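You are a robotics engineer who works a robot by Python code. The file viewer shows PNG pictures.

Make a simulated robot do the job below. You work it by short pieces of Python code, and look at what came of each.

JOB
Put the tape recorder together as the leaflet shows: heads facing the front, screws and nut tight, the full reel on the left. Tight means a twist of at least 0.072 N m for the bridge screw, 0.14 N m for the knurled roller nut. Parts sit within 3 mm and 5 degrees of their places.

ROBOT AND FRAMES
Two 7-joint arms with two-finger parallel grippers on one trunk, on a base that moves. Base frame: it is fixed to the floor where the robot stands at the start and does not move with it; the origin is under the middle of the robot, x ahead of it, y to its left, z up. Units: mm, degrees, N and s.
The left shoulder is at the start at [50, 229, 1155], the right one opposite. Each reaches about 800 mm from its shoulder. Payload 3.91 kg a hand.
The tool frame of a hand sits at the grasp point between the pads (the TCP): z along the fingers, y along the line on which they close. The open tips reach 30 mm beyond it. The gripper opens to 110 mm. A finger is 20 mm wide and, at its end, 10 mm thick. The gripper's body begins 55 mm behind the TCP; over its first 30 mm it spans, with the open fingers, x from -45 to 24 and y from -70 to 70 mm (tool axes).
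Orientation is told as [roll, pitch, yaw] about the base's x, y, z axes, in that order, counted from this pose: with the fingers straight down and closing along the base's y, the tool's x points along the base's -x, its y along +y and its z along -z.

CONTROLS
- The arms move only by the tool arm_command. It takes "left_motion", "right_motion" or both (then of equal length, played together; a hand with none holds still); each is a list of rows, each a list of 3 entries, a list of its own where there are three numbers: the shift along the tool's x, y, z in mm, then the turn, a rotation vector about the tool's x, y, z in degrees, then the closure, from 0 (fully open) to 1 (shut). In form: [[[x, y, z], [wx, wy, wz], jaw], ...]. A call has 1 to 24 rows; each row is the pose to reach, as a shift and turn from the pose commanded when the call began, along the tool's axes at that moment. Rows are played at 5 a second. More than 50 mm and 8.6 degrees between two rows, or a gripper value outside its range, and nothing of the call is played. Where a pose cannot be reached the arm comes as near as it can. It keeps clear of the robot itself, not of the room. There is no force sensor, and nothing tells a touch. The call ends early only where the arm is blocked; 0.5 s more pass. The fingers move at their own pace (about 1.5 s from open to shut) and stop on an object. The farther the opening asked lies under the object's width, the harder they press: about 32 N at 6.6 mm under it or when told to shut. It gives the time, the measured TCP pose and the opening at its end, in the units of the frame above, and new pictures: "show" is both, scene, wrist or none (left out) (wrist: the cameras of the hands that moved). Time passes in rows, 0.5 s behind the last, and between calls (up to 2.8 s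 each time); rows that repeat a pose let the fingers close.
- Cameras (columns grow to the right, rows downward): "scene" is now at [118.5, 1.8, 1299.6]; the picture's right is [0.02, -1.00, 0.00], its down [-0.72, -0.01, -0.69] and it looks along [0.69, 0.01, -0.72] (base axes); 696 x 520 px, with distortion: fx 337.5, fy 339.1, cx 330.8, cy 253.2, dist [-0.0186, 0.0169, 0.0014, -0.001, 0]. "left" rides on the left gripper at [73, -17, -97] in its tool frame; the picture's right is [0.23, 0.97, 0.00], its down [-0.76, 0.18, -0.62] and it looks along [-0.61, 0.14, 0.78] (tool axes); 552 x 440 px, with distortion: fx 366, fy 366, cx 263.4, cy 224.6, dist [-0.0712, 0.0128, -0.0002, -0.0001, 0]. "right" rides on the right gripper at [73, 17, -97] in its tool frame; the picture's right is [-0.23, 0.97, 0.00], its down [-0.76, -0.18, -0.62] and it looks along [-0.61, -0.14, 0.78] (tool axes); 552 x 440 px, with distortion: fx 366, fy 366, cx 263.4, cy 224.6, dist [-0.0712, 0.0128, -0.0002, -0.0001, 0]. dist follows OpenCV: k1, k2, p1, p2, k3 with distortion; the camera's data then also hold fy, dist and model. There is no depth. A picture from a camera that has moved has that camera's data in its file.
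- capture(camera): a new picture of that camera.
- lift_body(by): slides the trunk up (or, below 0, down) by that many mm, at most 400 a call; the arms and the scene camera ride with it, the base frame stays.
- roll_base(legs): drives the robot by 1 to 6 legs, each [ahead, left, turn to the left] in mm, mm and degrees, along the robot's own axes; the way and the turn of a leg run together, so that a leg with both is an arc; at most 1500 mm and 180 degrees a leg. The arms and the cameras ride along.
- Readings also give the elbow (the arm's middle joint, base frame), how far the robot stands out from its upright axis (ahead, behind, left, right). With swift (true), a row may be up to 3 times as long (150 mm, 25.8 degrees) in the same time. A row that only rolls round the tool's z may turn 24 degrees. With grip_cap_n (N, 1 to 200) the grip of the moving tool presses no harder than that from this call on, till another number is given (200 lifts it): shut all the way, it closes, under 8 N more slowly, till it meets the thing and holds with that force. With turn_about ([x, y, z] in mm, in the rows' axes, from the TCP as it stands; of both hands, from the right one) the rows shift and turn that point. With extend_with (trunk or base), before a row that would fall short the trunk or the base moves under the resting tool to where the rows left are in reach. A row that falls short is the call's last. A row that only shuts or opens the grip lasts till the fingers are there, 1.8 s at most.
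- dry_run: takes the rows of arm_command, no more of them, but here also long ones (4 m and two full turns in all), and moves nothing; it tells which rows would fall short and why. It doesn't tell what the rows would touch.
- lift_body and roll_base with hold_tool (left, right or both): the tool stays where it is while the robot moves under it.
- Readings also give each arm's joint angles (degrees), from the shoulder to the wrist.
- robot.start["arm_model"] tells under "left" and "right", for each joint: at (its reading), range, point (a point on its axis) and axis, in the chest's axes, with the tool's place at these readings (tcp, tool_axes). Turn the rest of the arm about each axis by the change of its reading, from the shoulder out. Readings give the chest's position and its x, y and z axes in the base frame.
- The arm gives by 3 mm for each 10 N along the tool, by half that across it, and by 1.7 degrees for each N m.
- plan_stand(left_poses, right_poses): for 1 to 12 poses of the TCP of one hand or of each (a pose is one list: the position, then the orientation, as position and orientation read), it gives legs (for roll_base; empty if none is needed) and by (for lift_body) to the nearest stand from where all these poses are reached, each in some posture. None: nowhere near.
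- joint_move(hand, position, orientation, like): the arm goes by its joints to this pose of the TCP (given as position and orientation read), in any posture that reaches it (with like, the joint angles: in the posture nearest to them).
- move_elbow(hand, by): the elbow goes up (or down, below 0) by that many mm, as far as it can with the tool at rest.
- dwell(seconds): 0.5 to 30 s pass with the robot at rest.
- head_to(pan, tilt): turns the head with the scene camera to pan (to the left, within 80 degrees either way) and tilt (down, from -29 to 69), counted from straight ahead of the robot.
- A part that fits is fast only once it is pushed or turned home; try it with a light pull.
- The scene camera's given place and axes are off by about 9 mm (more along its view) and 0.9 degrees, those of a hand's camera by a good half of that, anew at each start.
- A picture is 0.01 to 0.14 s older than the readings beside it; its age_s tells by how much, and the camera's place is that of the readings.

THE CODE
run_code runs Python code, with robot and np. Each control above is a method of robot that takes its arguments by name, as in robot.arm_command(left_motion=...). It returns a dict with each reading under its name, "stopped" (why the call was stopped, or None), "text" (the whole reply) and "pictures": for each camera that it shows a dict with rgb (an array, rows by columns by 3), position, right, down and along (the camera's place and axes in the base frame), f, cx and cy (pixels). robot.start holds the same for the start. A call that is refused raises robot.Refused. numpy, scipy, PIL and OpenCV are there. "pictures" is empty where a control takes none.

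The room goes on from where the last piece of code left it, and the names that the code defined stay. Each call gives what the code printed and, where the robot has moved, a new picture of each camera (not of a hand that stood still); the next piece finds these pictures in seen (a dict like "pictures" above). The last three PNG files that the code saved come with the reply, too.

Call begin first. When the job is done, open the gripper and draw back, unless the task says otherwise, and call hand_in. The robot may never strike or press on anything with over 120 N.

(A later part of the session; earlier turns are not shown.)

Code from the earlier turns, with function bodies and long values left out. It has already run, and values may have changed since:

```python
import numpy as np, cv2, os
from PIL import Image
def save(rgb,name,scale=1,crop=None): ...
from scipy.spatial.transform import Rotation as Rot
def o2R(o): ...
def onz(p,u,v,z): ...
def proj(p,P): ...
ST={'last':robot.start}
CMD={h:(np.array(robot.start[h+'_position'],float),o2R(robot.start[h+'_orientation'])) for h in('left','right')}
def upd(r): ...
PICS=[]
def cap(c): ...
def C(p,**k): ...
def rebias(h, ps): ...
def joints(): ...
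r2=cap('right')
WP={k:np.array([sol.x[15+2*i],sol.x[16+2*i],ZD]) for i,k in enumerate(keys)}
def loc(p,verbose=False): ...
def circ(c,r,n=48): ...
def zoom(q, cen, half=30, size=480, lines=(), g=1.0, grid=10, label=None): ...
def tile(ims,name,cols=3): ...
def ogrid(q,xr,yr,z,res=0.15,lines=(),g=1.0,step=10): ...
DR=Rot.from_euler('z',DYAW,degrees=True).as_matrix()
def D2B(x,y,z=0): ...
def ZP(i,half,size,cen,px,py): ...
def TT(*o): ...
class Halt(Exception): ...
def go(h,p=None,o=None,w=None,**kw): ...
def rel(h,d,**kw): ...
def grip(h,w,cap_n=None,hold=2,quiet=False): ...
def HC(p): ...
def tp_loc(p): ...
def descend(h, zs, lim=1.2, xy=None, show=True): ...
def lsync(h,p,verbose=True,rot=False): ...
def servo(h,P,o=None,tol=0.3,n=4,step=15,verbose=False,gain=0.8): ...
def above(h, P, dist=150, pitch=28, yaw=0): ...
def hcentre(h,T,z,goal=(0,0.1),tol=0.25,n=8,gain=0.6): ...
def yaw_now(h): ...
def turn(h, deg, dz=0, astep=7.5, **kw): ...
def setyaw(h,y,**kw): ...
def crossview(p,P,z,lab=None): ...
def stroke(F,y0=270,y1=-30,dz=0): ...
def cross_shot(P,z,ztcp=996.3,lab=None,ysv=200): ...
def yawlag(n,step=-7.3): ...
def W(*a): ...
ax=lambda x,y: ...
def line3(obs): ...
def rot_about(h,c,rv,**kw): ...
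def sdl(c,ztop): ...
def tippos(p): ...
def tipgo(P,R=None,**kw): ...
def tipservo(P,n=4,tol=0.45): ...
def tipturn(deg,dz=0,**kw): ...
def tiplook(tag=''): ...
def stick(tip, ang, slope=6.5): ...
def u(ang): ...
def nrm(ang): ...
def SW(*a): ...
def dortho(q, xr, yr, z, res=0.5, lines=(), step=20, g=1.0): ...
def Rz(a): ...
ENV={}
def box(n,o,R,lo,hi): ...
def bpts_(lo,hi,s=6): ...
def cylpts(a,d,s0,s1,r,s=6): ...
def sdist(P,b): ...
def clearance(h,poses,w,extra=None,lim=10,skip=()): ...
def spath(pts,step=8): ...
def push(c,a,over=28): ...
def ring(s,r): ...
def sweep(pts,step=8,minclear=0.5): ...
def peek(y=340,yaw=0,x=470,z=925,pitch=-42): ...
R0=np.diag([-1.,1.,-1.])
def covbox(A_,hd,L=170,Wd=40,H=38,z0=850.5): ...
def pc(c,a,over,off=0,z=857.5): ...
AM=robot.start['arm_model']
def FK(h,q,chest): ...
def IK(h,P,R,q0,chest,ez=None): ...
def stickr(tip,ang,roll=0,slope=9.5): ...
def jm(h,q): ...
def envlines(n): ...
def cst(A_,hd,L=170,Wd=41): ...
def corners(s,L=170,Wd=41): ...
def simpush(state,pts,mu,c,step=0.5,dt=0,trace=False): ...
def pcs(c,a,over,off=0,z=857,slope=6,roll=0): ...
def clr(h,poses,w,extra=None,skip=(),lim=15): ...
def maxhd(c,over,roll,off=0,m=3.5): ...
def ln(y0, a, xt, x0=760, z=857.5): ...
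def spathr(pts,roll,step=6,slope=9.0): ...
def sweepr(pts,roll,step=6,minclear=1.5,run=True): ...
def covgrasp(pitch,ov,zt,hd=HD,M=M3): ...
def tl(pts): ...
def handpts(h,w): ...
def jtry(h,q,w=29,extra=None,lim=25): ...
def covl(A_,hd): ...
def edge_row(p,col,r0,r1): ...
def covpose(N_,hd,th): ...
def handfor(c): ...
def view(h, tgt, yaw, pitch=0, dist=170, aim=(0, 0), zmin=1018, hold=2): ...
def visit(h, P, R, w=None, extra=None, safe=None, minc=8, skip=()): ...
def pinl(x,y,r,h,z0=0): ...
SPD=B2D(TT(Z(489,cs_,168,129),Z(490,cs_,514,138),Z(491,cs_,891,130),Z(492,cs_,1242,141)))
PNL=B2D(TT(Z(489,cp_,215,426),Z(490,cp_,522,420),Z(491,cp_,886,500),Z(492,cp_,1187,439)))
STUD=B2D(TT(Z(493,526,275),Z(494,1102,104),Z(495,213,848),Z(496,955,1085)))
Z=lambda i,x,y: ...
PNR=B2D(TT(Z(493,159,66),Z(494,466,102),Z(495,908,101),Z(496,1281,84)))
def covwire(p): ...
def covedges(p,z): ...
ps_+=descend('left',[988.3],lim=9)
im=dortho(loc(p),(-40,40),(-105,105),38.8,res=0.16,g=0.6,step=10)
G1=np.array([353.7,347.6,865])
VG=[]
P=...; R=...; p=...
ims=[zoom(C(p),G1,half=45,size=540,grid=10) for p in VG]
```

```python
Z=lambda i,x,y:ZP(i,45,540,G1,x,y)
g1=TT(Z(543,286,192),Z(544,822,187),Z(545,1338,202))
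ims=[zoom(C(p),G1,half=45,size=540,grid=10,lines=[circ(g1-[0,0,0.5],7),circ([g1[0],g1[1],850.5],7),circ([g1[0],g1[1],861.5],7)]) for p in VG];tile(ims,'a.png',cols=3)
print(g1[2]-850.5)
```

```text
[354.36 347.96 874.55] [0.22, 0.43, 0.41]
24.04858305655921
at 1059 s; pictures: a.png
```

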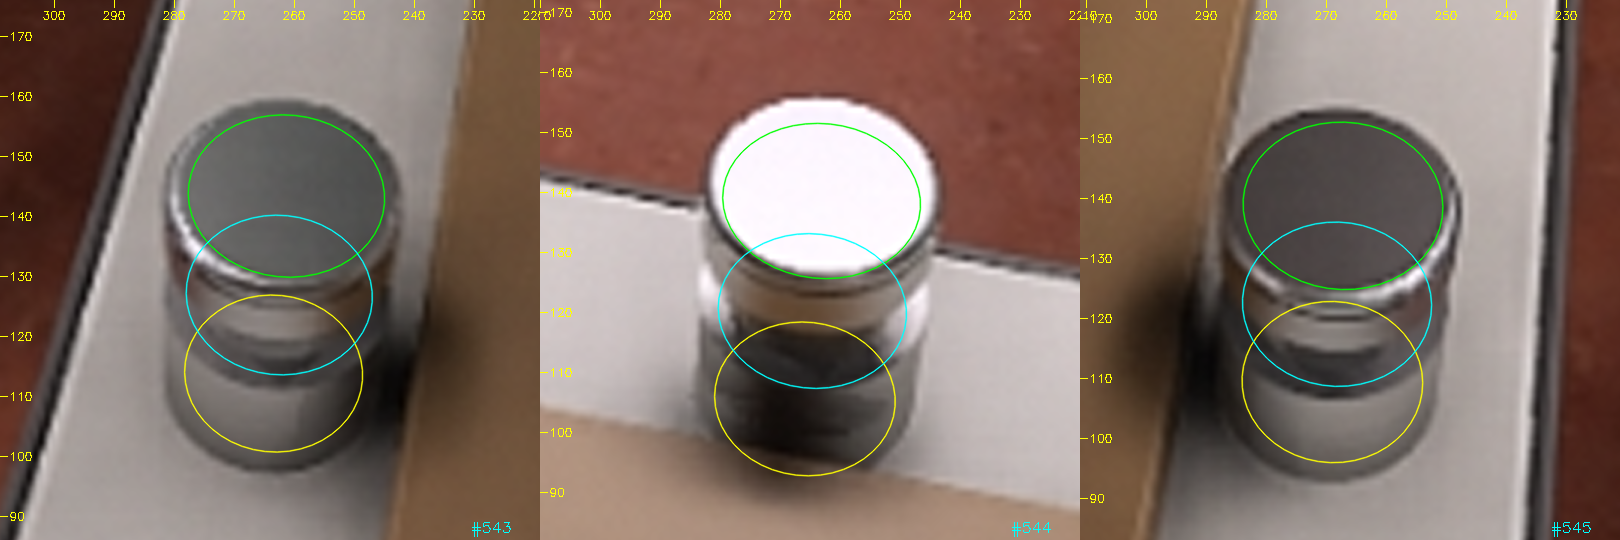

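```python
del ENV['guide1']
Ry=lambda y:o2R([0,0,y])
p=visit('left',[g1[0],g1[1],925],Ry(182),w=36);ps_=[p]
for z in (912,900):
    go('left',[g1[0],g1[1],z],hold=1,quiet=True);ps_.append(cap('left'))
rebias('left',ps_)
go('left',[g1[0],g1[1],889],step=5,hold=2);p=cap('left')
def hview(p,z,r=(),half=16,res=0.06,g=1.0,c=(0,0)):
    return ogrid(HC(p),(-half,half),(-half,half),z,res=res,g=g,step=5,lines=[circ([c[0],c[1],z],k) for k in r]+[[c[0],c[1],z]])
Image.fromarray(hview(p,874.3-889,r=(8.4,))).save('a.png')
```

```text
rebias [-0.4  -1.14  0.11] [-0.05  0.11 -0.04]
left pos [354.  347.1 888.6] ori [   0.    -0.1 -178. ] open 36.5 err [-0.36 -0.86 -0.4 ] t 1064.6 stopped None
at 1065 s; pictures: scene, left, a.png
```

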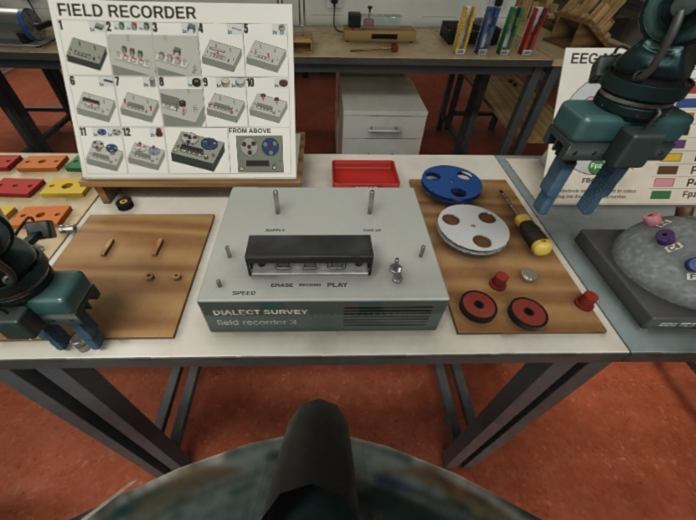

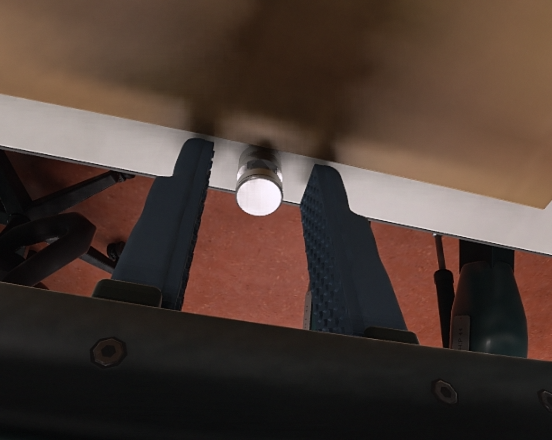

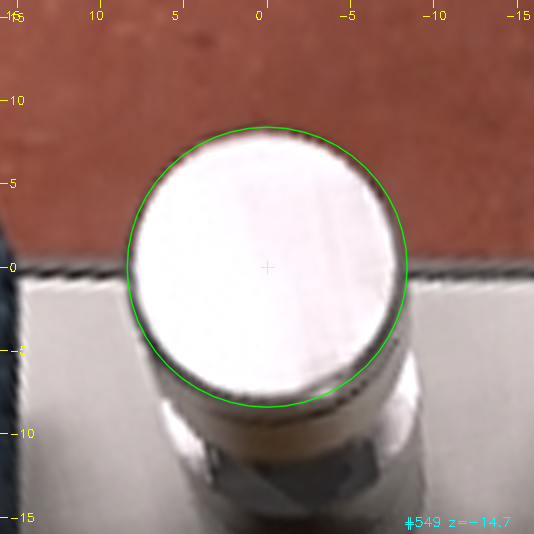

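```python
grip('left',0,20,hold=5);k1=cap('left');assert 14<k1['open']<19
rel('left',[0,0,15],step=6,hold=1,quiet=True);k2=cap('left')
GP={'part':cylpts([0,0,0],[0,0,1],14,38.5,8.5,4)}
PL_=D2B(*PNL)
p=visit('left',PL_+[0,0,38.5+12],Ry(150),extra=GP,safe=1030,minc=5);lsync('left',p)
Image.fromarray(np.hstack([hview(k,-14.7,r=(8.4,)) for k in (k1,k2,p)])).save('a.png')
```

```text
left pos [354.1 347.  888.6] ori [   0.    -0.1 -178. ] open 16.3 err [-0.26 -0.96 -0.4 ] t 1066.8 stopped None
loc tool [ 462.13  148.14 1005.33] [ -0.19  -0.09 150.12] words 0 err [ 1.6   0.67 -0.35] [ 0.21 -0.01  0.12]
at 1071 s; pictures: scene, left, a.png
```

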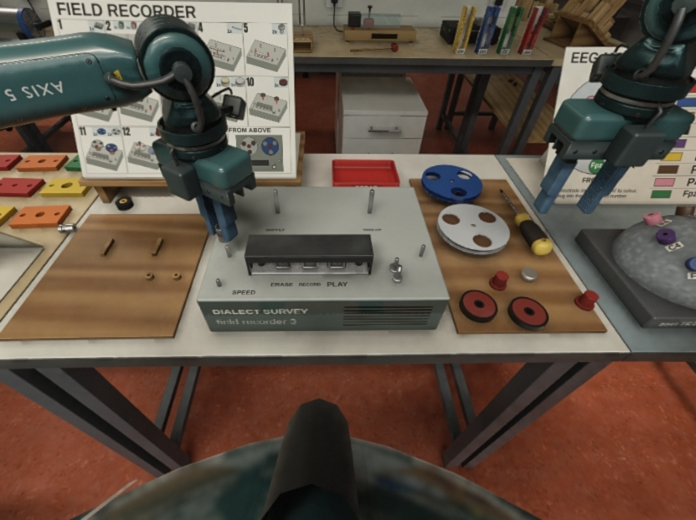

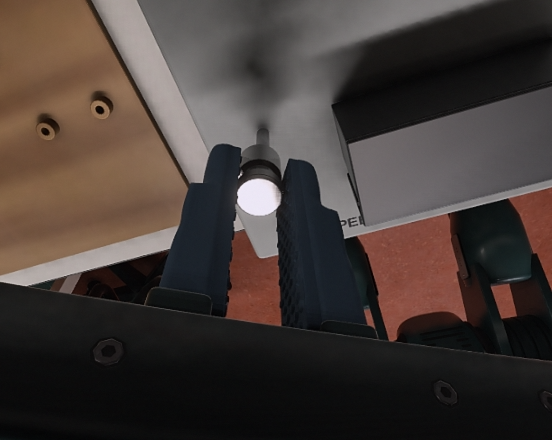

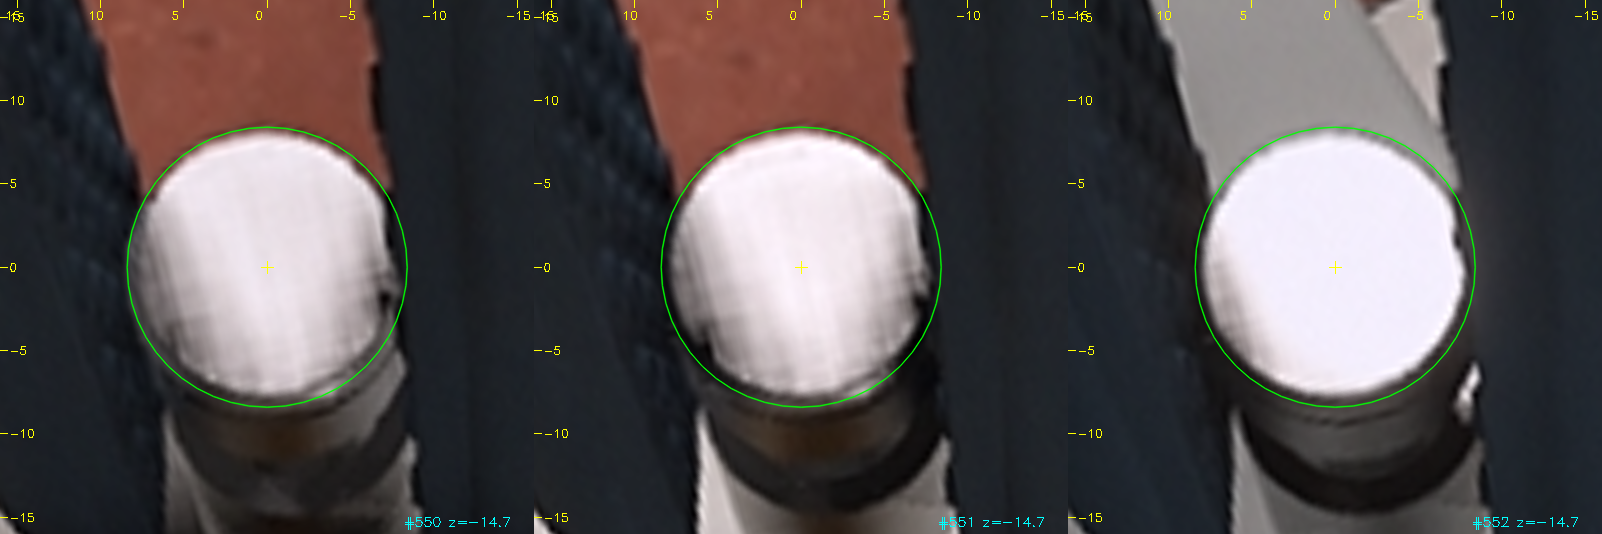

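```python
def vis(h,P,R,w,blockr=0):
    # which lettering landmarks would be seen from this pose (fingers, gripper body, cover, and a held disc block the view)
    p=dict(PICS[60] if h=='left' else r2);q=C(p,tp=np.array(P,float),R=R);o=np.array(q['position']);out=[]
    for k in ('SUPPLY','TAKEUP','SPEED','ERASE','RECORD','PLAY'):
        n=0
        for kk in (k+'_l',k,k+'_r'):
            X=WP[kk];u_,v_=proj(q,X)
            if (X-o)@np.array(q['along'])<20 or not(22<u_<530 and 22<v_<275+(u_ if h=='left' else 552-u_)*0.12): continue
            S=o+(X-o)*np.linspace(0,1,150)[:,None];St=(S-P)@R
            f=(np.abs(St[:,0])<14)&(np.abs(St[:,1])>w/2-4)&(np.abs(St[:,1])<w/2+22)&(St[:,2]<33)
            b=(np.hypot(St[:,0],St[:,1])<blockr+4)&(St[:,2]>10)&(St[:,2]<45)
            if f.any() or b.any() or sdist(S,ENV['bridge']).min()<3: continue
            n+=1
        if n: out.append('%s%d'%(k,n))
    return out
for nm,T_,dz,w,br in (('pinL',PNL,40,17,8.5),('pinR',PNR,40,17,8.5),('speed',SPD,36,22,11),('stud',STUD,34,31,15.5)):
    print(nm)
    for y in range(-30,300,30): print('   ',y,vis('left',D2B(*T_)+[0,0,dz],Ry(y),w,br),vis('left',D2B(*T_)+[0,0,dz-20],Ry(y),w,br))
```

```text
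pinL
    -30 ['ERASE2'] ['SPEED1']
    0 ['SUPPLY3'] ['SUPPLY3']
    30 ['SUPPLY3'] ['SUPPLY3']
    60 ['SUPPLY3', 'SPEED1'] ['SUPPLY3', 'SPEED1']
    90 ['SPEED3'] ['SPEED3']
    120 [] []
    150 [] []
    180 ['SUPPLY3'] ['SUPPLY3']
    210 ['SUPPLY3'] ['SUPPLY3']
    240 ['SUPPLY3'] ['SUPPLY3']
    270 ['SPEED3'] ['SPEED3']
pinR
    -30 ['TAKEUP3'] ['TAKEUP3']
    0 [] []
    30 ['RECORD2', 'PLAY3'] ['PLAY3']
    60 ['RECORD2', 'PLAY3'] ['PLAY3']
    90 ['TAKEUP2'] ['TAKEUP2']
    120 ['TAKEUP3'] ['TAKEUP3']
    150 ['TAKEUP3'] ['TAKEUP2']
    180 [] []
    210 [] []
    240 [] []
    270 ['TAKEUP1'] ['TAKEUP1']
speed
    -30 ['SPEED1', 'ERASE3', 'RECORD2'] ['SPEED1', 'ERASE3']
    0 ['SPEED3', 'ERASE3'] ['SPEED2', 'ERASE2']
    30 ['SUPPLY1', 'SPEED3'] ['SPEED3', 'ERASE1']
    60 ['SPEED3'] ['SPEED3']
    90 ['SPEED3'] ['SPEED3']
    120 ['SPEED3'] ['SPEED3']
    150 ['SPEED2'] ['SPEED1']
    180 [] []
    210 [] []
    240 ['SUPPLY3'] ['SPEED3']
    270 ['SUPPLY3'] ['SUPPLY3']
stud
    -30 ['RECORD1', 'PLAY3'] ['PLAY3']
    0 ['SUPPLY3', 'TAKEUP3', 'RECORD3', 'PLAY3'] ['RECORD2', 'PLAY3']
    30 ['SPEED3', 'ERASE3', 'RECORD3'] ['SPEED3', 'ERASE3', 'RECORD3']
    60 ['TAKEUP2'] ['TAKEUP2']
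    90 ['TAKEUP3', 'RECORD1', 'PLAY3'] ['PLAY3']
    120 [] []
    150 [] []
    180 [] []
    210 [] []
    240 ['TAKEUP1'] ['TAKEUP1']
    270 ['TAKEUP3'] ['TAKEUP3']
at 1071 s; pictures: none, as the robot has not moved
```

```python
setyaw('left',195,hold=1,quiet=True);p=cap('left');lsync('left',p)
def tcp_for(P,R,off): 
    # TCP that puts the hand-frame point (off x, off y) over P
    return np.array(P,float)-(R@R0.T)@np.array([off[0],off[1],0])
Rw=Ry(195);Tg=tcp_for(PL_+[0,0,38.5+3],Rw,(0.15,0.1))
p=servo('left',Tg,Rw,verbose=True)
def pinover(p,T_,r=3,extra=()):
    q=loc(p);c=D2B(T_[0],T_[1],T_[2]/2+8)
    return zoom(q,c,half=50,size=600,g=0.7,lines=[circ(D2B(T_[0],T_[1],0),r),circ(D2B(*T_),r)]+list(extra))
a,R=tp_loc(p)
Image.fromarray(pinover(p,PNL,extra=[circ(a+R@[-0.15,0.1,38.5],8.4)])).save('a.png')
```

```text
loc tool [ 460.95  148.25 1005.16] [  -0.01   -0.18 -165.01] words 4 err [-1.18  0.11 -0.17] [-0.04  0.18 -0.01]
   [0.39 0.25 0.46] [ 0.03  0.16 -0.14]
   [0.37 0.29 0.27] [ 0.03  0.16 -0.15]
   [-0.64  0.43  0.26] [-0.02  0.13 -0.14]
   [ 0.39 -1.12 -0.55] [ 0.05  0.18 -0.16]
servo n 4 at [461.04 146.49 996.13] err [ 0.39 -1.12 -0.55] rot [ 0.05  0.18 -0.16] words 4
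at 1074 s; pictures: scene, left, a.png
```

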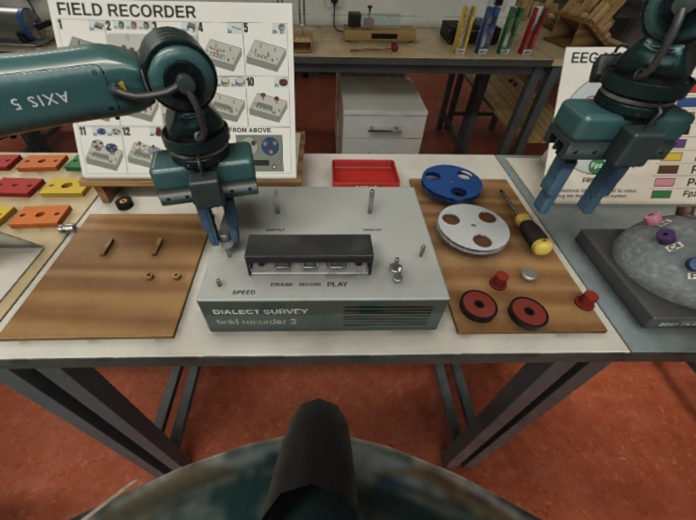

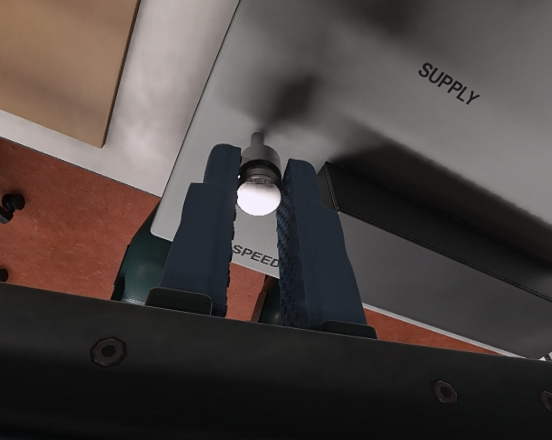

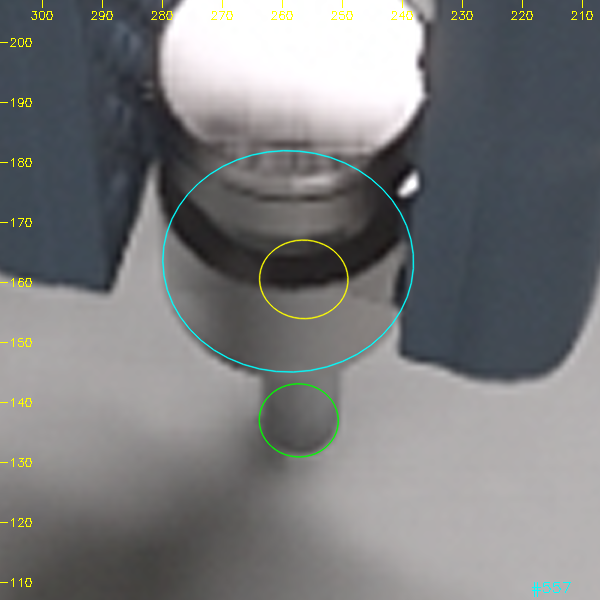

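```python
def settle(h,P,R,tol=0.4,n=8,gain=0.55,ztol=1.0):
    P=np.array(P,float)
    for i in range(n):
        p=cap(h);a,Ra=tp_loc(p);e=a-P
        if np.linalg.norm(e[:2])<tol and abs(e[2])<ztol: break
        CMD[h]=(P+e*gain,R if i else CMD[h][1]);go(h,P,R,hold=1,quiet=True,chk=False)
    else:
        p=cap(h);a,Ra=tp_loc(p);e=a-P
    print('settle',i,'err',np.round(e,2),'words',p['nw']);return p
p=settle('left',Tg,Rw)
ps_=descend('left',[994.5,993,991.5,990],lim=1.6)
```

```text
settle 7 err [-0.59 -0.17  0.42] words 4
 z cmd 994.5 at [460.16 148.36 994.89] err [-0.49  0.76  0.39] ori [  -0.13   -0.19 -165.2 ] w 4 open 16.3
 z cmd 993.0 at [460.07 148.33 993.68] err [-0.57  0.73  0.68] ori [  -0.02   -0.16 -165.16] w 4 open 16.3
 z cmd 991.5 at [460.35 147.89 991.62] err [-0.29  0.29  0.12] ori [   0.01   -0.15 -165.17] w 4 open 16.3
 z cmd 990.0 at [460.49 147.83 990.3 ] err [-0.15  0.23  0.3 ] ori [  -0.08   -0.2  -165.2 ] w 4 open 16.3
at 1080 s; pictures: scene, left
```

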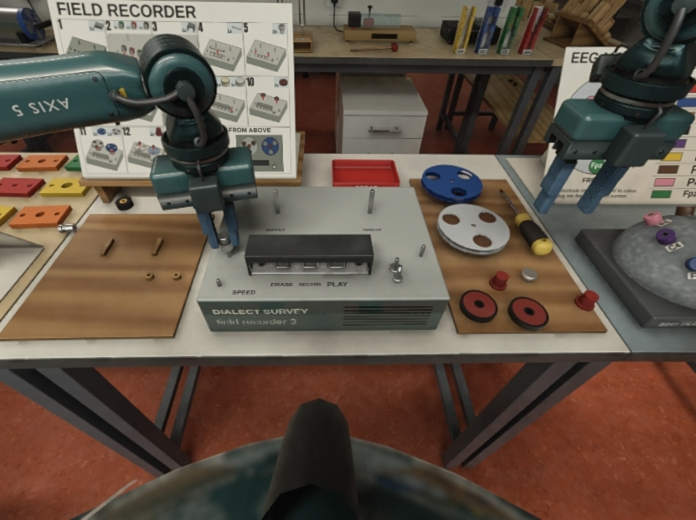

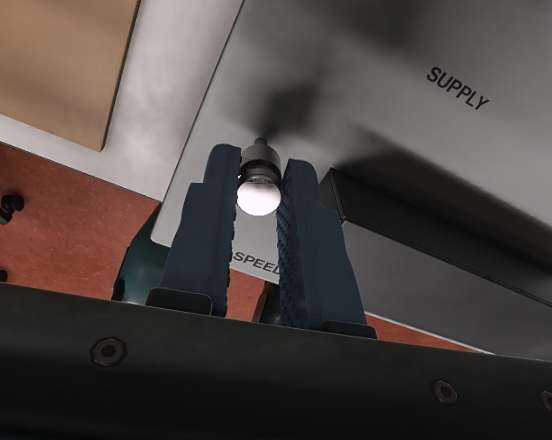

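```python
ps_=descend('left',[985,980,976,973.5,972,970.5,969,968],lim=3.4)
z0=tp_loc(ps_[-1])[0][2]
ps_+=descend('left',[z0+1,z0+2.2,z0],lim=9)
Image.fromarray(np.hstack([hview(k,-14.7,r=(8.4,)) for k in (ps_[0],ps_[-4],ps_[-2])])).save('a.png')
```

```text
z cmd 985.0 at [460.61 147.93 984.75] err [-0.04  0.33 -0.25] ori [  -0.07   -0.21 -165.17] w 4 open 16.3
 z cmd 980.0 at [460.57 147.25 979.82] err [-0.08 -0.35 -0.18] ori [  -0.09   -0.18 -165.14] w 4 open 16.3
 z cmd 976.0 at [460.56 147.29 975.6 ] err [-0.09 -0.31 -0.4 ] ori [  -0.06   -0.21 -165.22] w 4 open 16.3
 z cmd 973.5 at [460.45 147.3  973.45] err [-0.2  -0.3  -0.05] ori [  -0.08   -0.15 -165.17] w 4 open 16.3
 z cmd 972.0 at [460.4  147.45 972.38] err [-0.24 -0.15  0.38] ori [   0.     -0.14 -165.14] w 4 open 16.3
 z cmd 970.5 at [460.52 147.68 972.48] err [-0.12  0.07  1.98] ori [   0.01   -0.08 -165.14] w 4 open 16.3
 z cmd 969.0 at [460.52 147.68 972.48] err [-0.13  0.08  3.48] ori [   0.02   -0.06 -165.14] w 4 open 16.3
 held up
 z cmd 973.5 at [460.57 147.7  972.48] err [-0.07  0.09 -1.  ] ori [   0.02   -0.15 -165.15] w 4 open 16.3
 z cmd 974.7 at [460.57 147.71 972.48] err [-0.07  0.1  -2.2 ] ori [   0.02   -0.15 -165.15] w 4 open 16.3
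 z cmd 972.5 at [460.57 147.69 972.47] err [-0.08  0.09 -0.01] ori [   0.02   -0.15 -165.14] w 4 open 16.3
at 1085 s; pictures: scene, left, a.png
```

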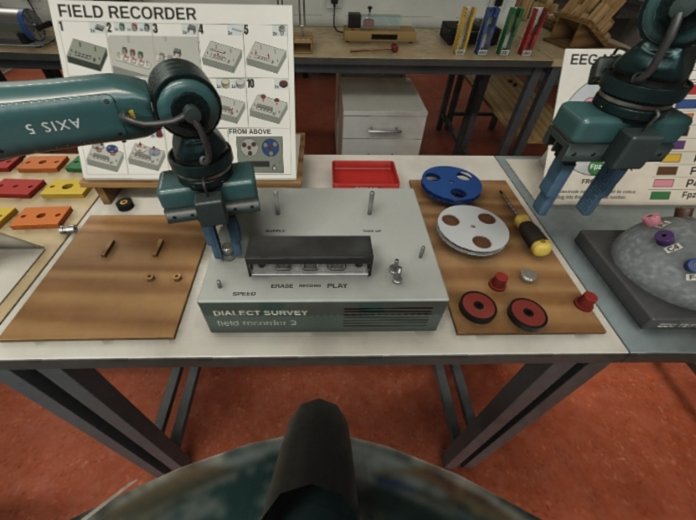

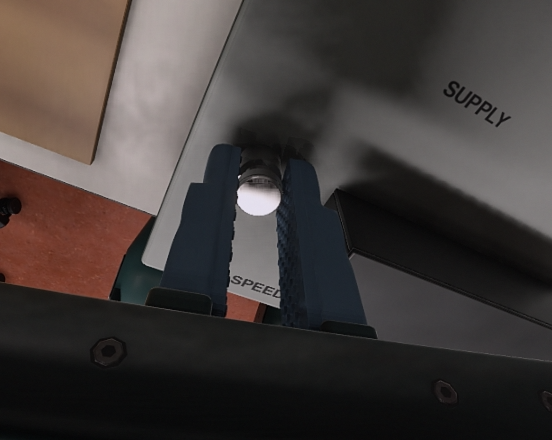

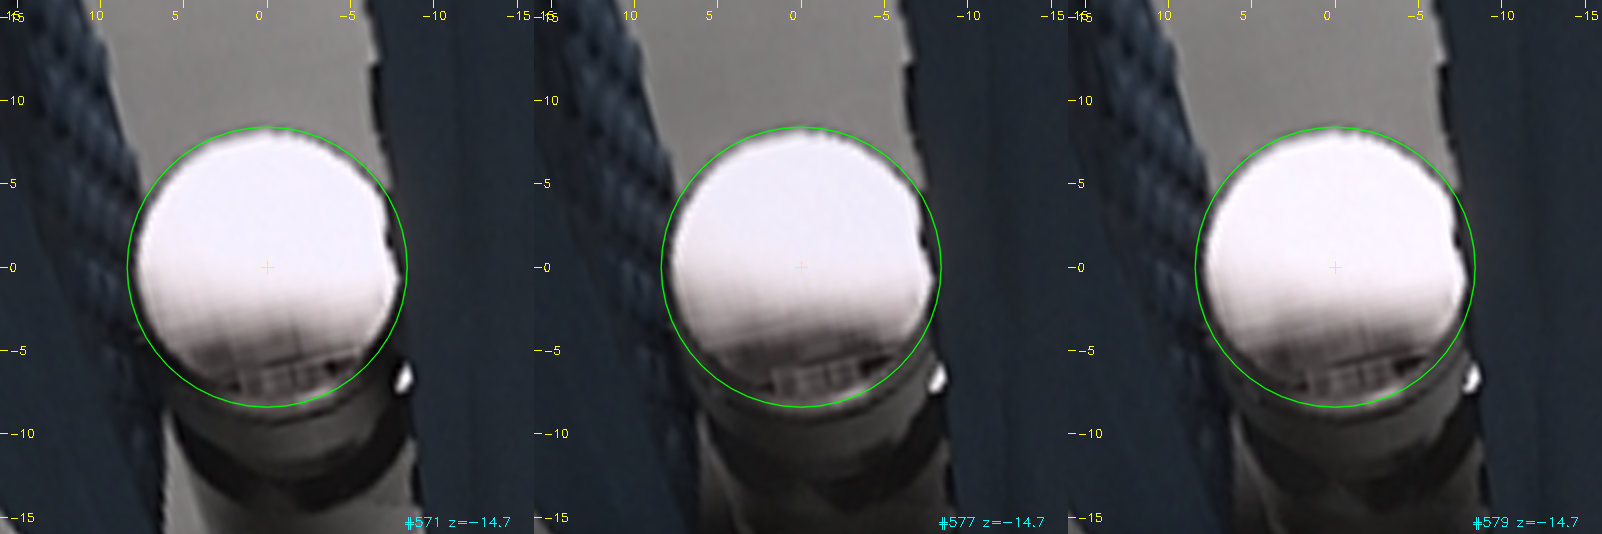

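```python
grip('left',34,hold=1,quiet=True);rel('left',[0,0,45],step=12,hold=1,quiet=True)
box('pinL',D2B(PNL[0],PNL[1],0),DR,[-8.5,-8.5,0],[8.5,8.5,25])
kk=cap('left')
box('tent',[400,505,0],np.eye(3),[0,0,850],[165,220,1080])
G2=np.array([600,497,860.]);VG=[]
for yaw,pitch in ((90,-5),(130,0),(180,12)):
    P,R=view('left',G2,yaw,pitch,dist=190 if yaw<170 else 230,zmin=925,aim=(0,40) if yaw<170 else (-150,-20))
    print(yaw,np.round(P),clr('left',[(P,R,0)],70,lim=40))
save(kk['rgb'][::-1,::-1],'a.png',1.5)
q=C(PICS[477]);print(onz(q,222,174,857),onz(q,374,203,857))
```

```text
90 [608. 469. 931.] (-2.2, ('body', 'tent'))
130 [620. 486. 933.] (5.4, ('body', 'tent'))
180 [599. 418. 971.] (17.4, ('body', 'tent'))
[548.65 517.48 857.  ] [414.79 508.92 857.  ]
at 1087 s; pictures: scene, left, a.png
```

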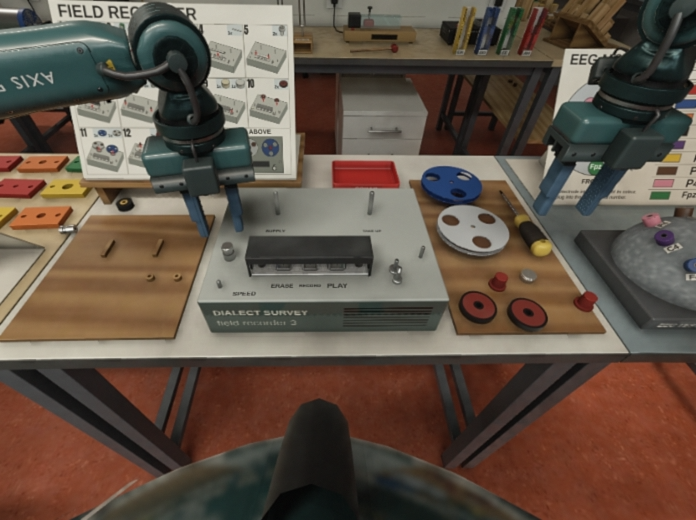

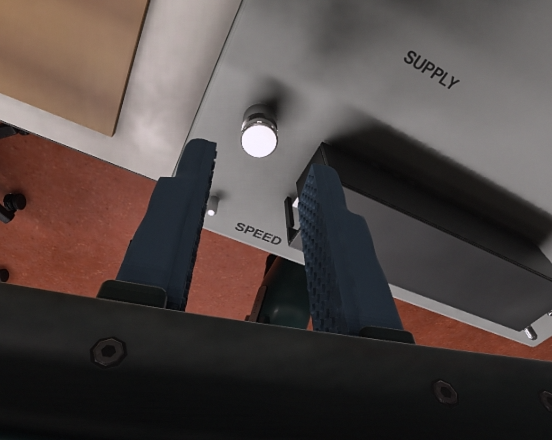

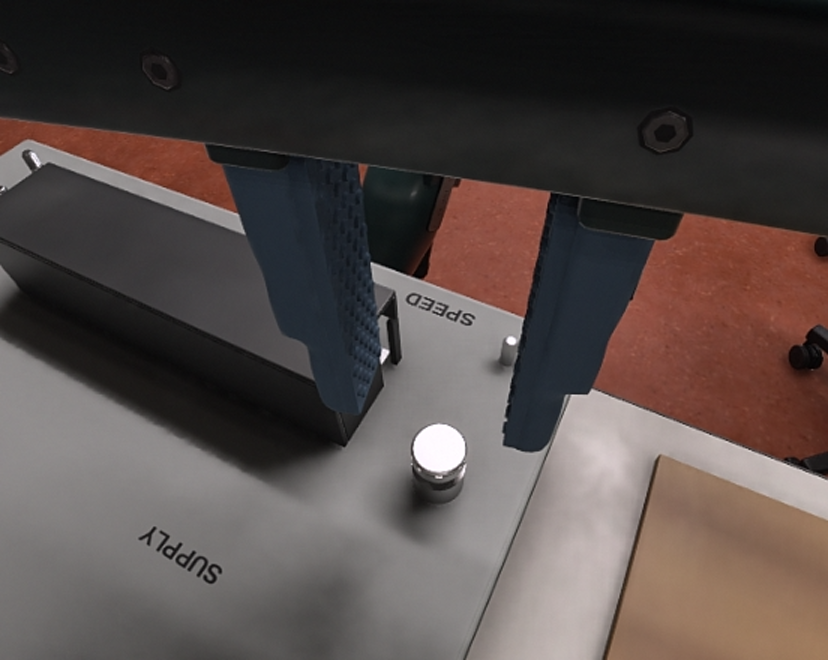

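```python
go('left',[440,120,1100],[0,0,150],quiet=True)
r=upd(robot.head_to(pan=48,tilt=32));sc=cap('scene');save(sc['rgb'],'a.png',1.7);joints()
```

```text
left [103.4, 33.7, -82.7, 99.5, -76.4, 102.1, 38.2] elbow [310.3, 382.0, 1220.4]
right [103.3, 57.2, -91.4, 96.8, -81.5, 98.8, 38.1] elbow [228.9, -478.4, 1198.6]
chest [0.4, 0.2, 1156.0]
at 1090 s; pictures: scene, left, a.png
```

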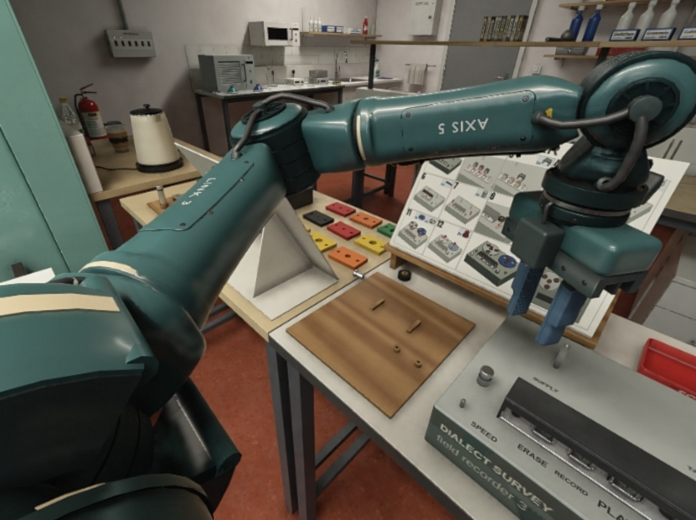

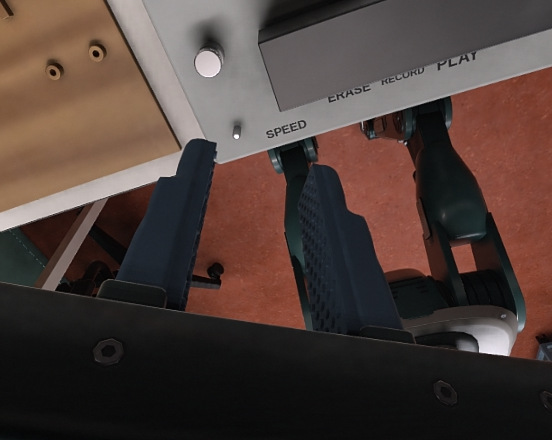

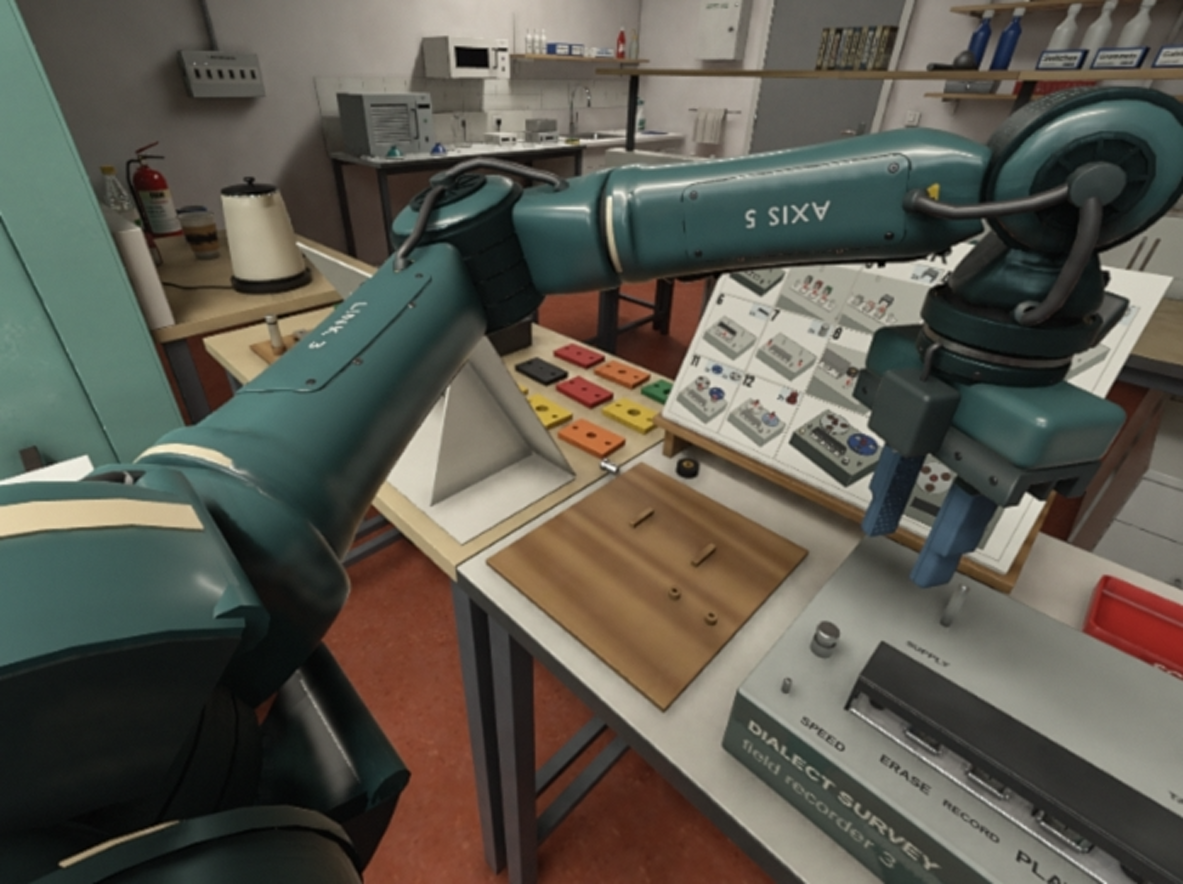

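```python
r=upd(robot.head_to(pan=1.2,tilt=46.1))
p1=visit('left',[500,230,1090],o2R([0,-45,100]),w=110);joints()
p2=visit('left',[560,260,1040],o2R([0,-55,115]),w=110);joints()
Image.fromarray(np.hstack([zoom(C(p),(276,220),half=276,size=828,g=0.7,grid=50) for p in (p1,p2)])).save('a.png')
```

```text
left [120.0, 17.0, -124.5, 79.0, -79.6, 112.8, -33.3] elbow [316.4, 304.6, 1291.8]
right [103.6, 57.1, -91.3, 96.7, -81.4, 99.0, 38.0] elbow [227.7, -475.7, 1198.7]
chest [0.2, -0.2, 1153.5]
left [104.2, 1.6, -140.0, 40.1, -77.4, 115.7, -43.8] elbow [356.6, 225.8, 1218.3]
right [103.2, 57.2, -91.5, 96.9, -81.6, 98.6, 38.1] elbow [232.4, -479.4, 1198.5]
chest [0.0, 0.5, 1156.9]
at 1096 s; pictures: scene, left, a.png
```

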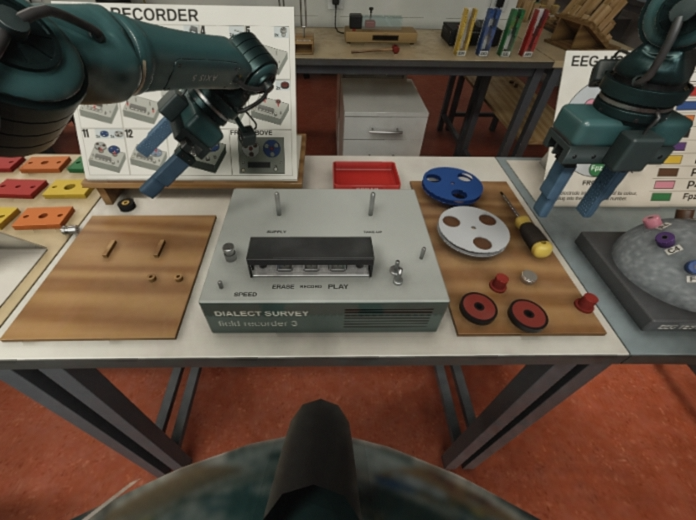

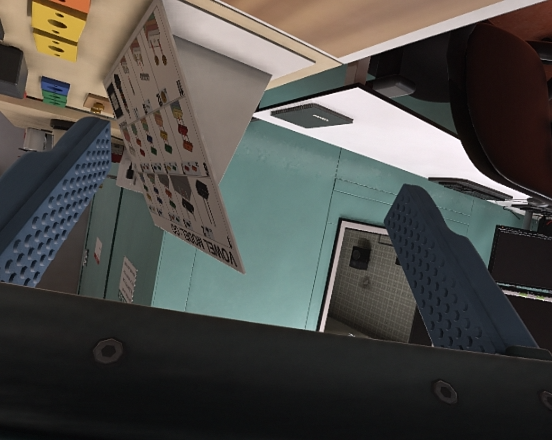

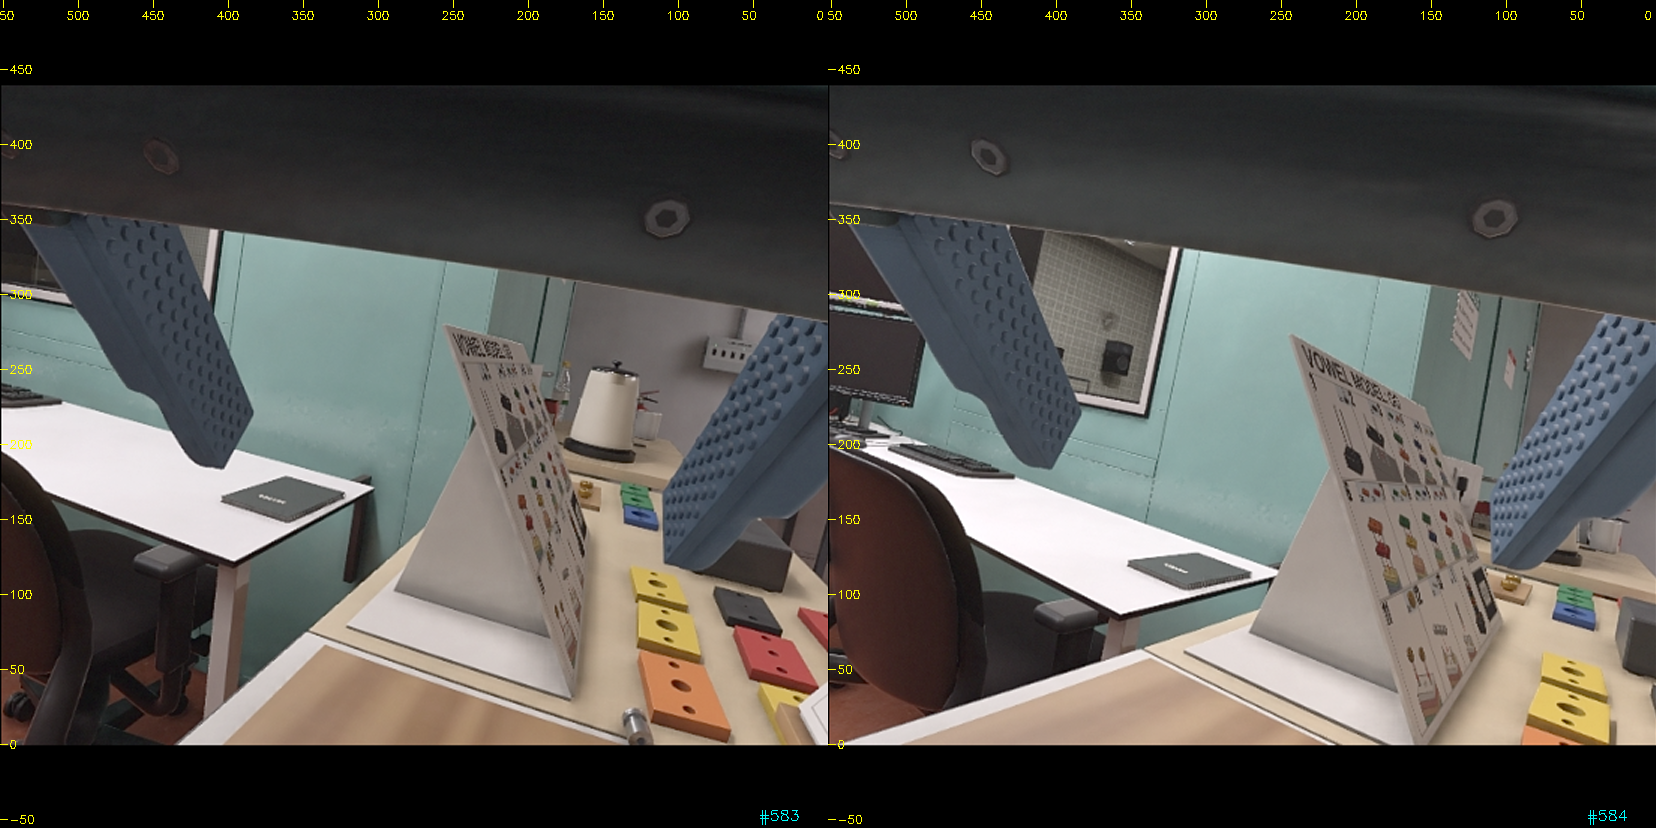

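```python
Z=lambda i,x,y:ZP(i,276,828,(276,220),x,y)
ap=TT(Z(583,444,324),Z(584,1290,335));bs=TT(Z(583,574,698),Z(584,1420,745));fr=TT(Z(583,346,626),Z(584,1184,651))
bs=np.array([549,517,855.]);e3=(ap-bs)/np.linalg.norm(ap-bs);e2=np.array([-0.034,1,0]);e2-=e3*(e2@e3);e2/=np.linalg.norm(e2)
box('tent',bs,np.c_[np.cross(e2,e3),e2,e3],[-4,-3,0],[4,330,np.linalg.norm(ap-bs)+3])
box('tentbase',[0,0,0],np.eye(3),[365,508,850],[552,850,858])
box('tentrib',[0,0,0],np.eye(3),[380,600,850],[520,700,1010])
def armclr(h,q,chest,names=('tent','tentrib','leaflet','shelf','deck','table')):
    m=AM[h];Rm=np.eye(3);t=np.zeros(3);pts=[]
    for i in range(7):
        a=np.array(m['axis'][i]);a=a/np.linalg.norm(a);pt=np.array(m['point'][i]);pts.append(Rm@pt+t+chest)
        Ri=Rot.from_rotvec(a*np.radians(q[i]-m['at'][i])).as_matrix();t=t+Rm@(pt-Ri@pt);Rm=Rm@Ri
    out=(1e9,)
    for nm,a,b,r in (('upper',pts[1],pts[3],55),('elbow',pts[3],pts[4],60),('fore',pts[4],pts[5],48),('wrist',pts[5],pts[6],50)):
        S=a+(b-a)*np.linspace(0,1,20)[:,None]
        for n in names: out=min(out,(round(float(sdist(S,ENV[n]).min()-r)),nm,n))
    return out
g2=TT(Z(583,634,716),(C(PICS[478]),155,229),(C(PICS[477]),165,152))
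ch=np.array(ST['last']['chest position']);qn=ST['last']['left_joint angles']
for al,be in ((0,0),(15,0),(30,0),(15,10),(30,10),(45,0)):
    R=Rot.from_euler('xy',[al,-be],degrees=True).as_matrix()@Ry(92);P=np.array([600,497,862])-24*R[:,2]
    o=[]
    for ez in (1100,1160,1220):
        q_,e,el=IK('left',P,R,[95,40,-90,60,-85,90,-40],ch,ez);o.append((round(e),np.round(el).astype(int).tolist(),armclr('left',q_,ch)))
    print(al,be,np.round(R[:,2],2),clr('left',[(P,R,0)],30,lim=40,skip=('table','matL')),o)
```

```text
[ 401.78  515.8  1114.25] [0.5, 0.5]
[551.31 502.27 869.  ] [2.25, 2.25]
[360.71 513.5  854.08] [0.34, 0.34]
[ 501.44 -286.4  1338.42] [29.44, 92.3, 68.92]
0 0 [ 0.  0. -1.] (21.3, ('body', 'tent')) [(5, [327, 365, 1116], (34, 'fore', 'tent')), (5, [327, 366, 1119], (39, 'elbow', 'tent')), (5, [328, 365, 1125], (46, 'elbow', 'tent'))]
15 0 [ 0.    0.26 -0.97] (20.0, ('body', 'leaflet')) [(0, [304, 399, 1100], (28, 'elbow', 'tent')), (0, [319, 384, 1160], (42, 'elbow', 'tent')), (0, [339, 341, 1180], (73, 'wrist', 'leaflet'))]
30 0 [ 0.    0.5  -0.87] (10.4, ('body', 'shelf')) [(0, [304, 399, 1100], (44, 'elbow', 'tent')), (0, [321, 380, 1160], (60, 'elbow', 'tent')), (0, [346, 316, 1191], (66, 'wrist', 'leaflet'))]
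15 10 [ 0.17  0.26 -0.95] (17.0, ('body', 'tent')) [(0, [266, 446, 1100], (10, 'elbow', 'tent')), (0, [279, 440, 1160], (7, 'elbow', 'tent')), (0, [313, 382, 1220], (60, 'fore', 'tent'))]
30 10 [ 0.15  0.5  -0.85] (22.3, ('finger', 'tentbase')) [(0, [276, 435, 1100], (28, 'elbow', 'tent')), (0, [292, 424, 1160], (29, 'elbow', 'tent')), (0, [326, 357, 1220], (82, 'wrist', 'tent'))]
45 0 [ 0.    0.71 -0.71] (6.1, ('body', 'shelf')) [(0, [315, 382, 1100], (51, 'wrist', 'shelf')), (0, [338, 347, 1160], (51, 'wrist', 'shelf')), (0, [353, 294, 1177], (51, 'wrist', 'shelf'))]
at 1096 s; pictures: none, as the robot has not moved
```

```python
def ac(h='left'):
    c=armclr(h,ST['last'][h+'_joint angles'],np.array(ST['last']['chest position']));print('arm',c,'elbow',ST['last'][h+'_elbow'],'j',ST['last'][h+'_joint angles']);return c[0]
Rt=lambda al,yaw=92,be=0:Rot.from_euler('xy',[al,-be],degrees=True).as_matrix()@Ry(yaw)
VG=[]
for P,R in (([570,380,980],Rt(25)),([590,450,940],Rt(22)),([600,485,915],Rt(15)),([600,470,915],Rt(20,125))):
    p=visit('left',P,R,w=50,minc=10);VG.append(p)
    if ac()<25: break
ims=[zoom(C(p),G2,half=60,size=540,grid=10) for p in VG[1:]];tile(ims,'a.png',cols=len(ims))
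```

```text
arm (99, 'elbow', 'tent') elbow [295.5, 401.9, 1227.3] j [109.1, 37.3, -125.7, 70.0, -89.8, 85.1, -59.2]
arm (55, 'elbow', 'tent') elbow [299.7, 404.4, 1193.6] j [101.0, 38.4, -124.3, 53.9, -88.4, 78.4, -73.0]
arm (32, 'elbow', 'tent') elbow [311.5, 403.1, 1160.8] j [93.4, 36.8, -119.3, 37.0, -81.2, 75.8, -87.6]
arm (43, 'elbow', 'tent') elbow [309.5, 401.2, 1170.1] j [95.5, 36.6, -122.2, 43.8, -85.8, 75.4, -47.2]
at 1101 s; pictures: scene, left, a.png
```

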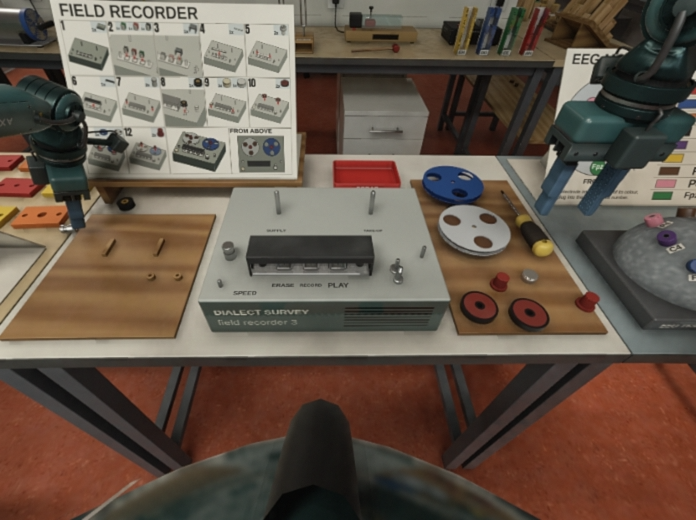

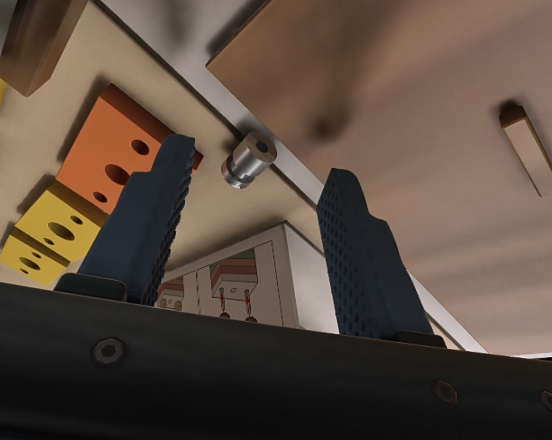

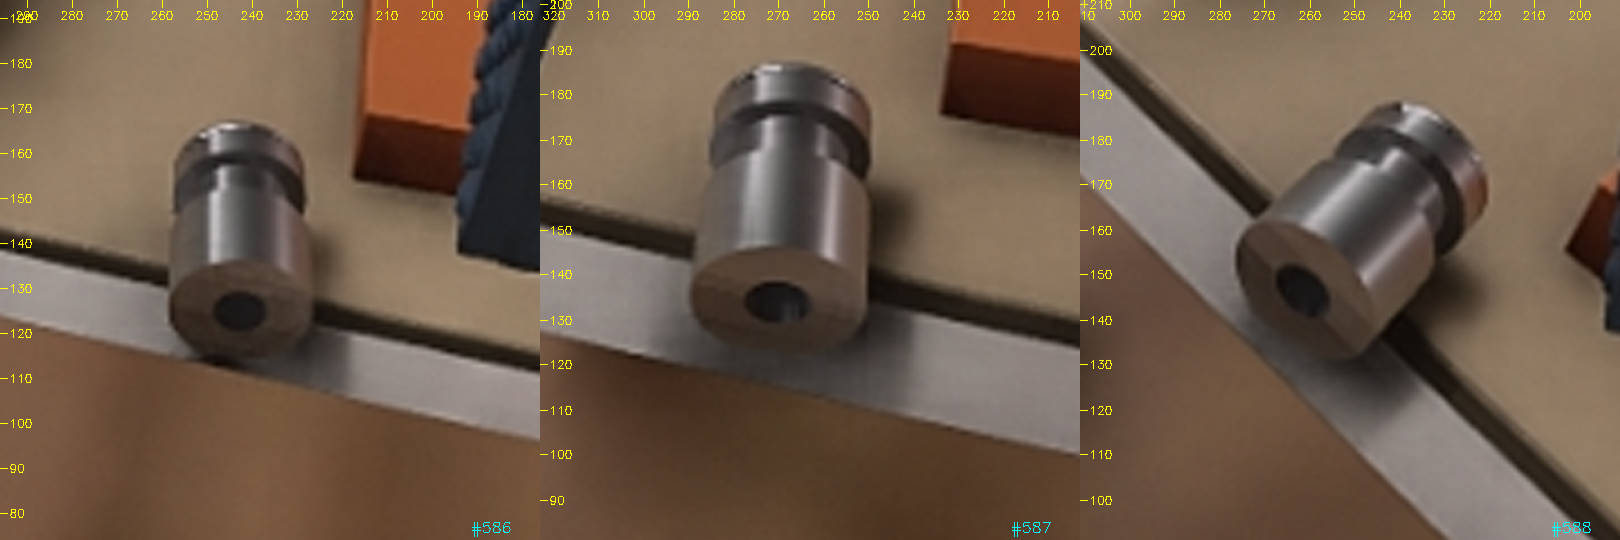

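```python
Z=lambda i,x,y:ZP(i,60,540,G2,x,y)
hb=TT(Z(586,239,311),Z(587,777,302),Z(588,1302,291))
ob=TT(Z(586,353,178),Z(587,940,114),Z(588,1566,250))
def cyl_lines(c0,d,r,ts):
    d=d/np.linalg.norm(d);a=np.cross(d,[0,0,1.]) if abs(d[2])<0.9 else np.cross(d,[1.,0,0]);a/=np.linalg.norm(a);b=np.cross(d,a);th=np.linspace(0,2*np.pi,49)
    return [c0+d*t+r*(np.cos(th)[:,None]*a+np.sin(th)[:,None]*b) for t in ts]
rows=[]
for hd in (98,103):
    d2=np.array([np.cos(np.radians(hd)),np.sin(np.radians(hd)),0])
    rows+=[zoom(C(p),G2,half=45,size=450,grid=10,lines=cyl_lines(hb,d2,8.45,(0,24.5))) for p in VG[1:]]
tile(rows,'a.png',cols=3)
```

```text
[596.94 495.67 854.31] [0.47, 0.79, 0.41]
[606.68 534.27 846.73] [0.58, 0.83, 0.35]
at 1101 s; pictures: a.png
```

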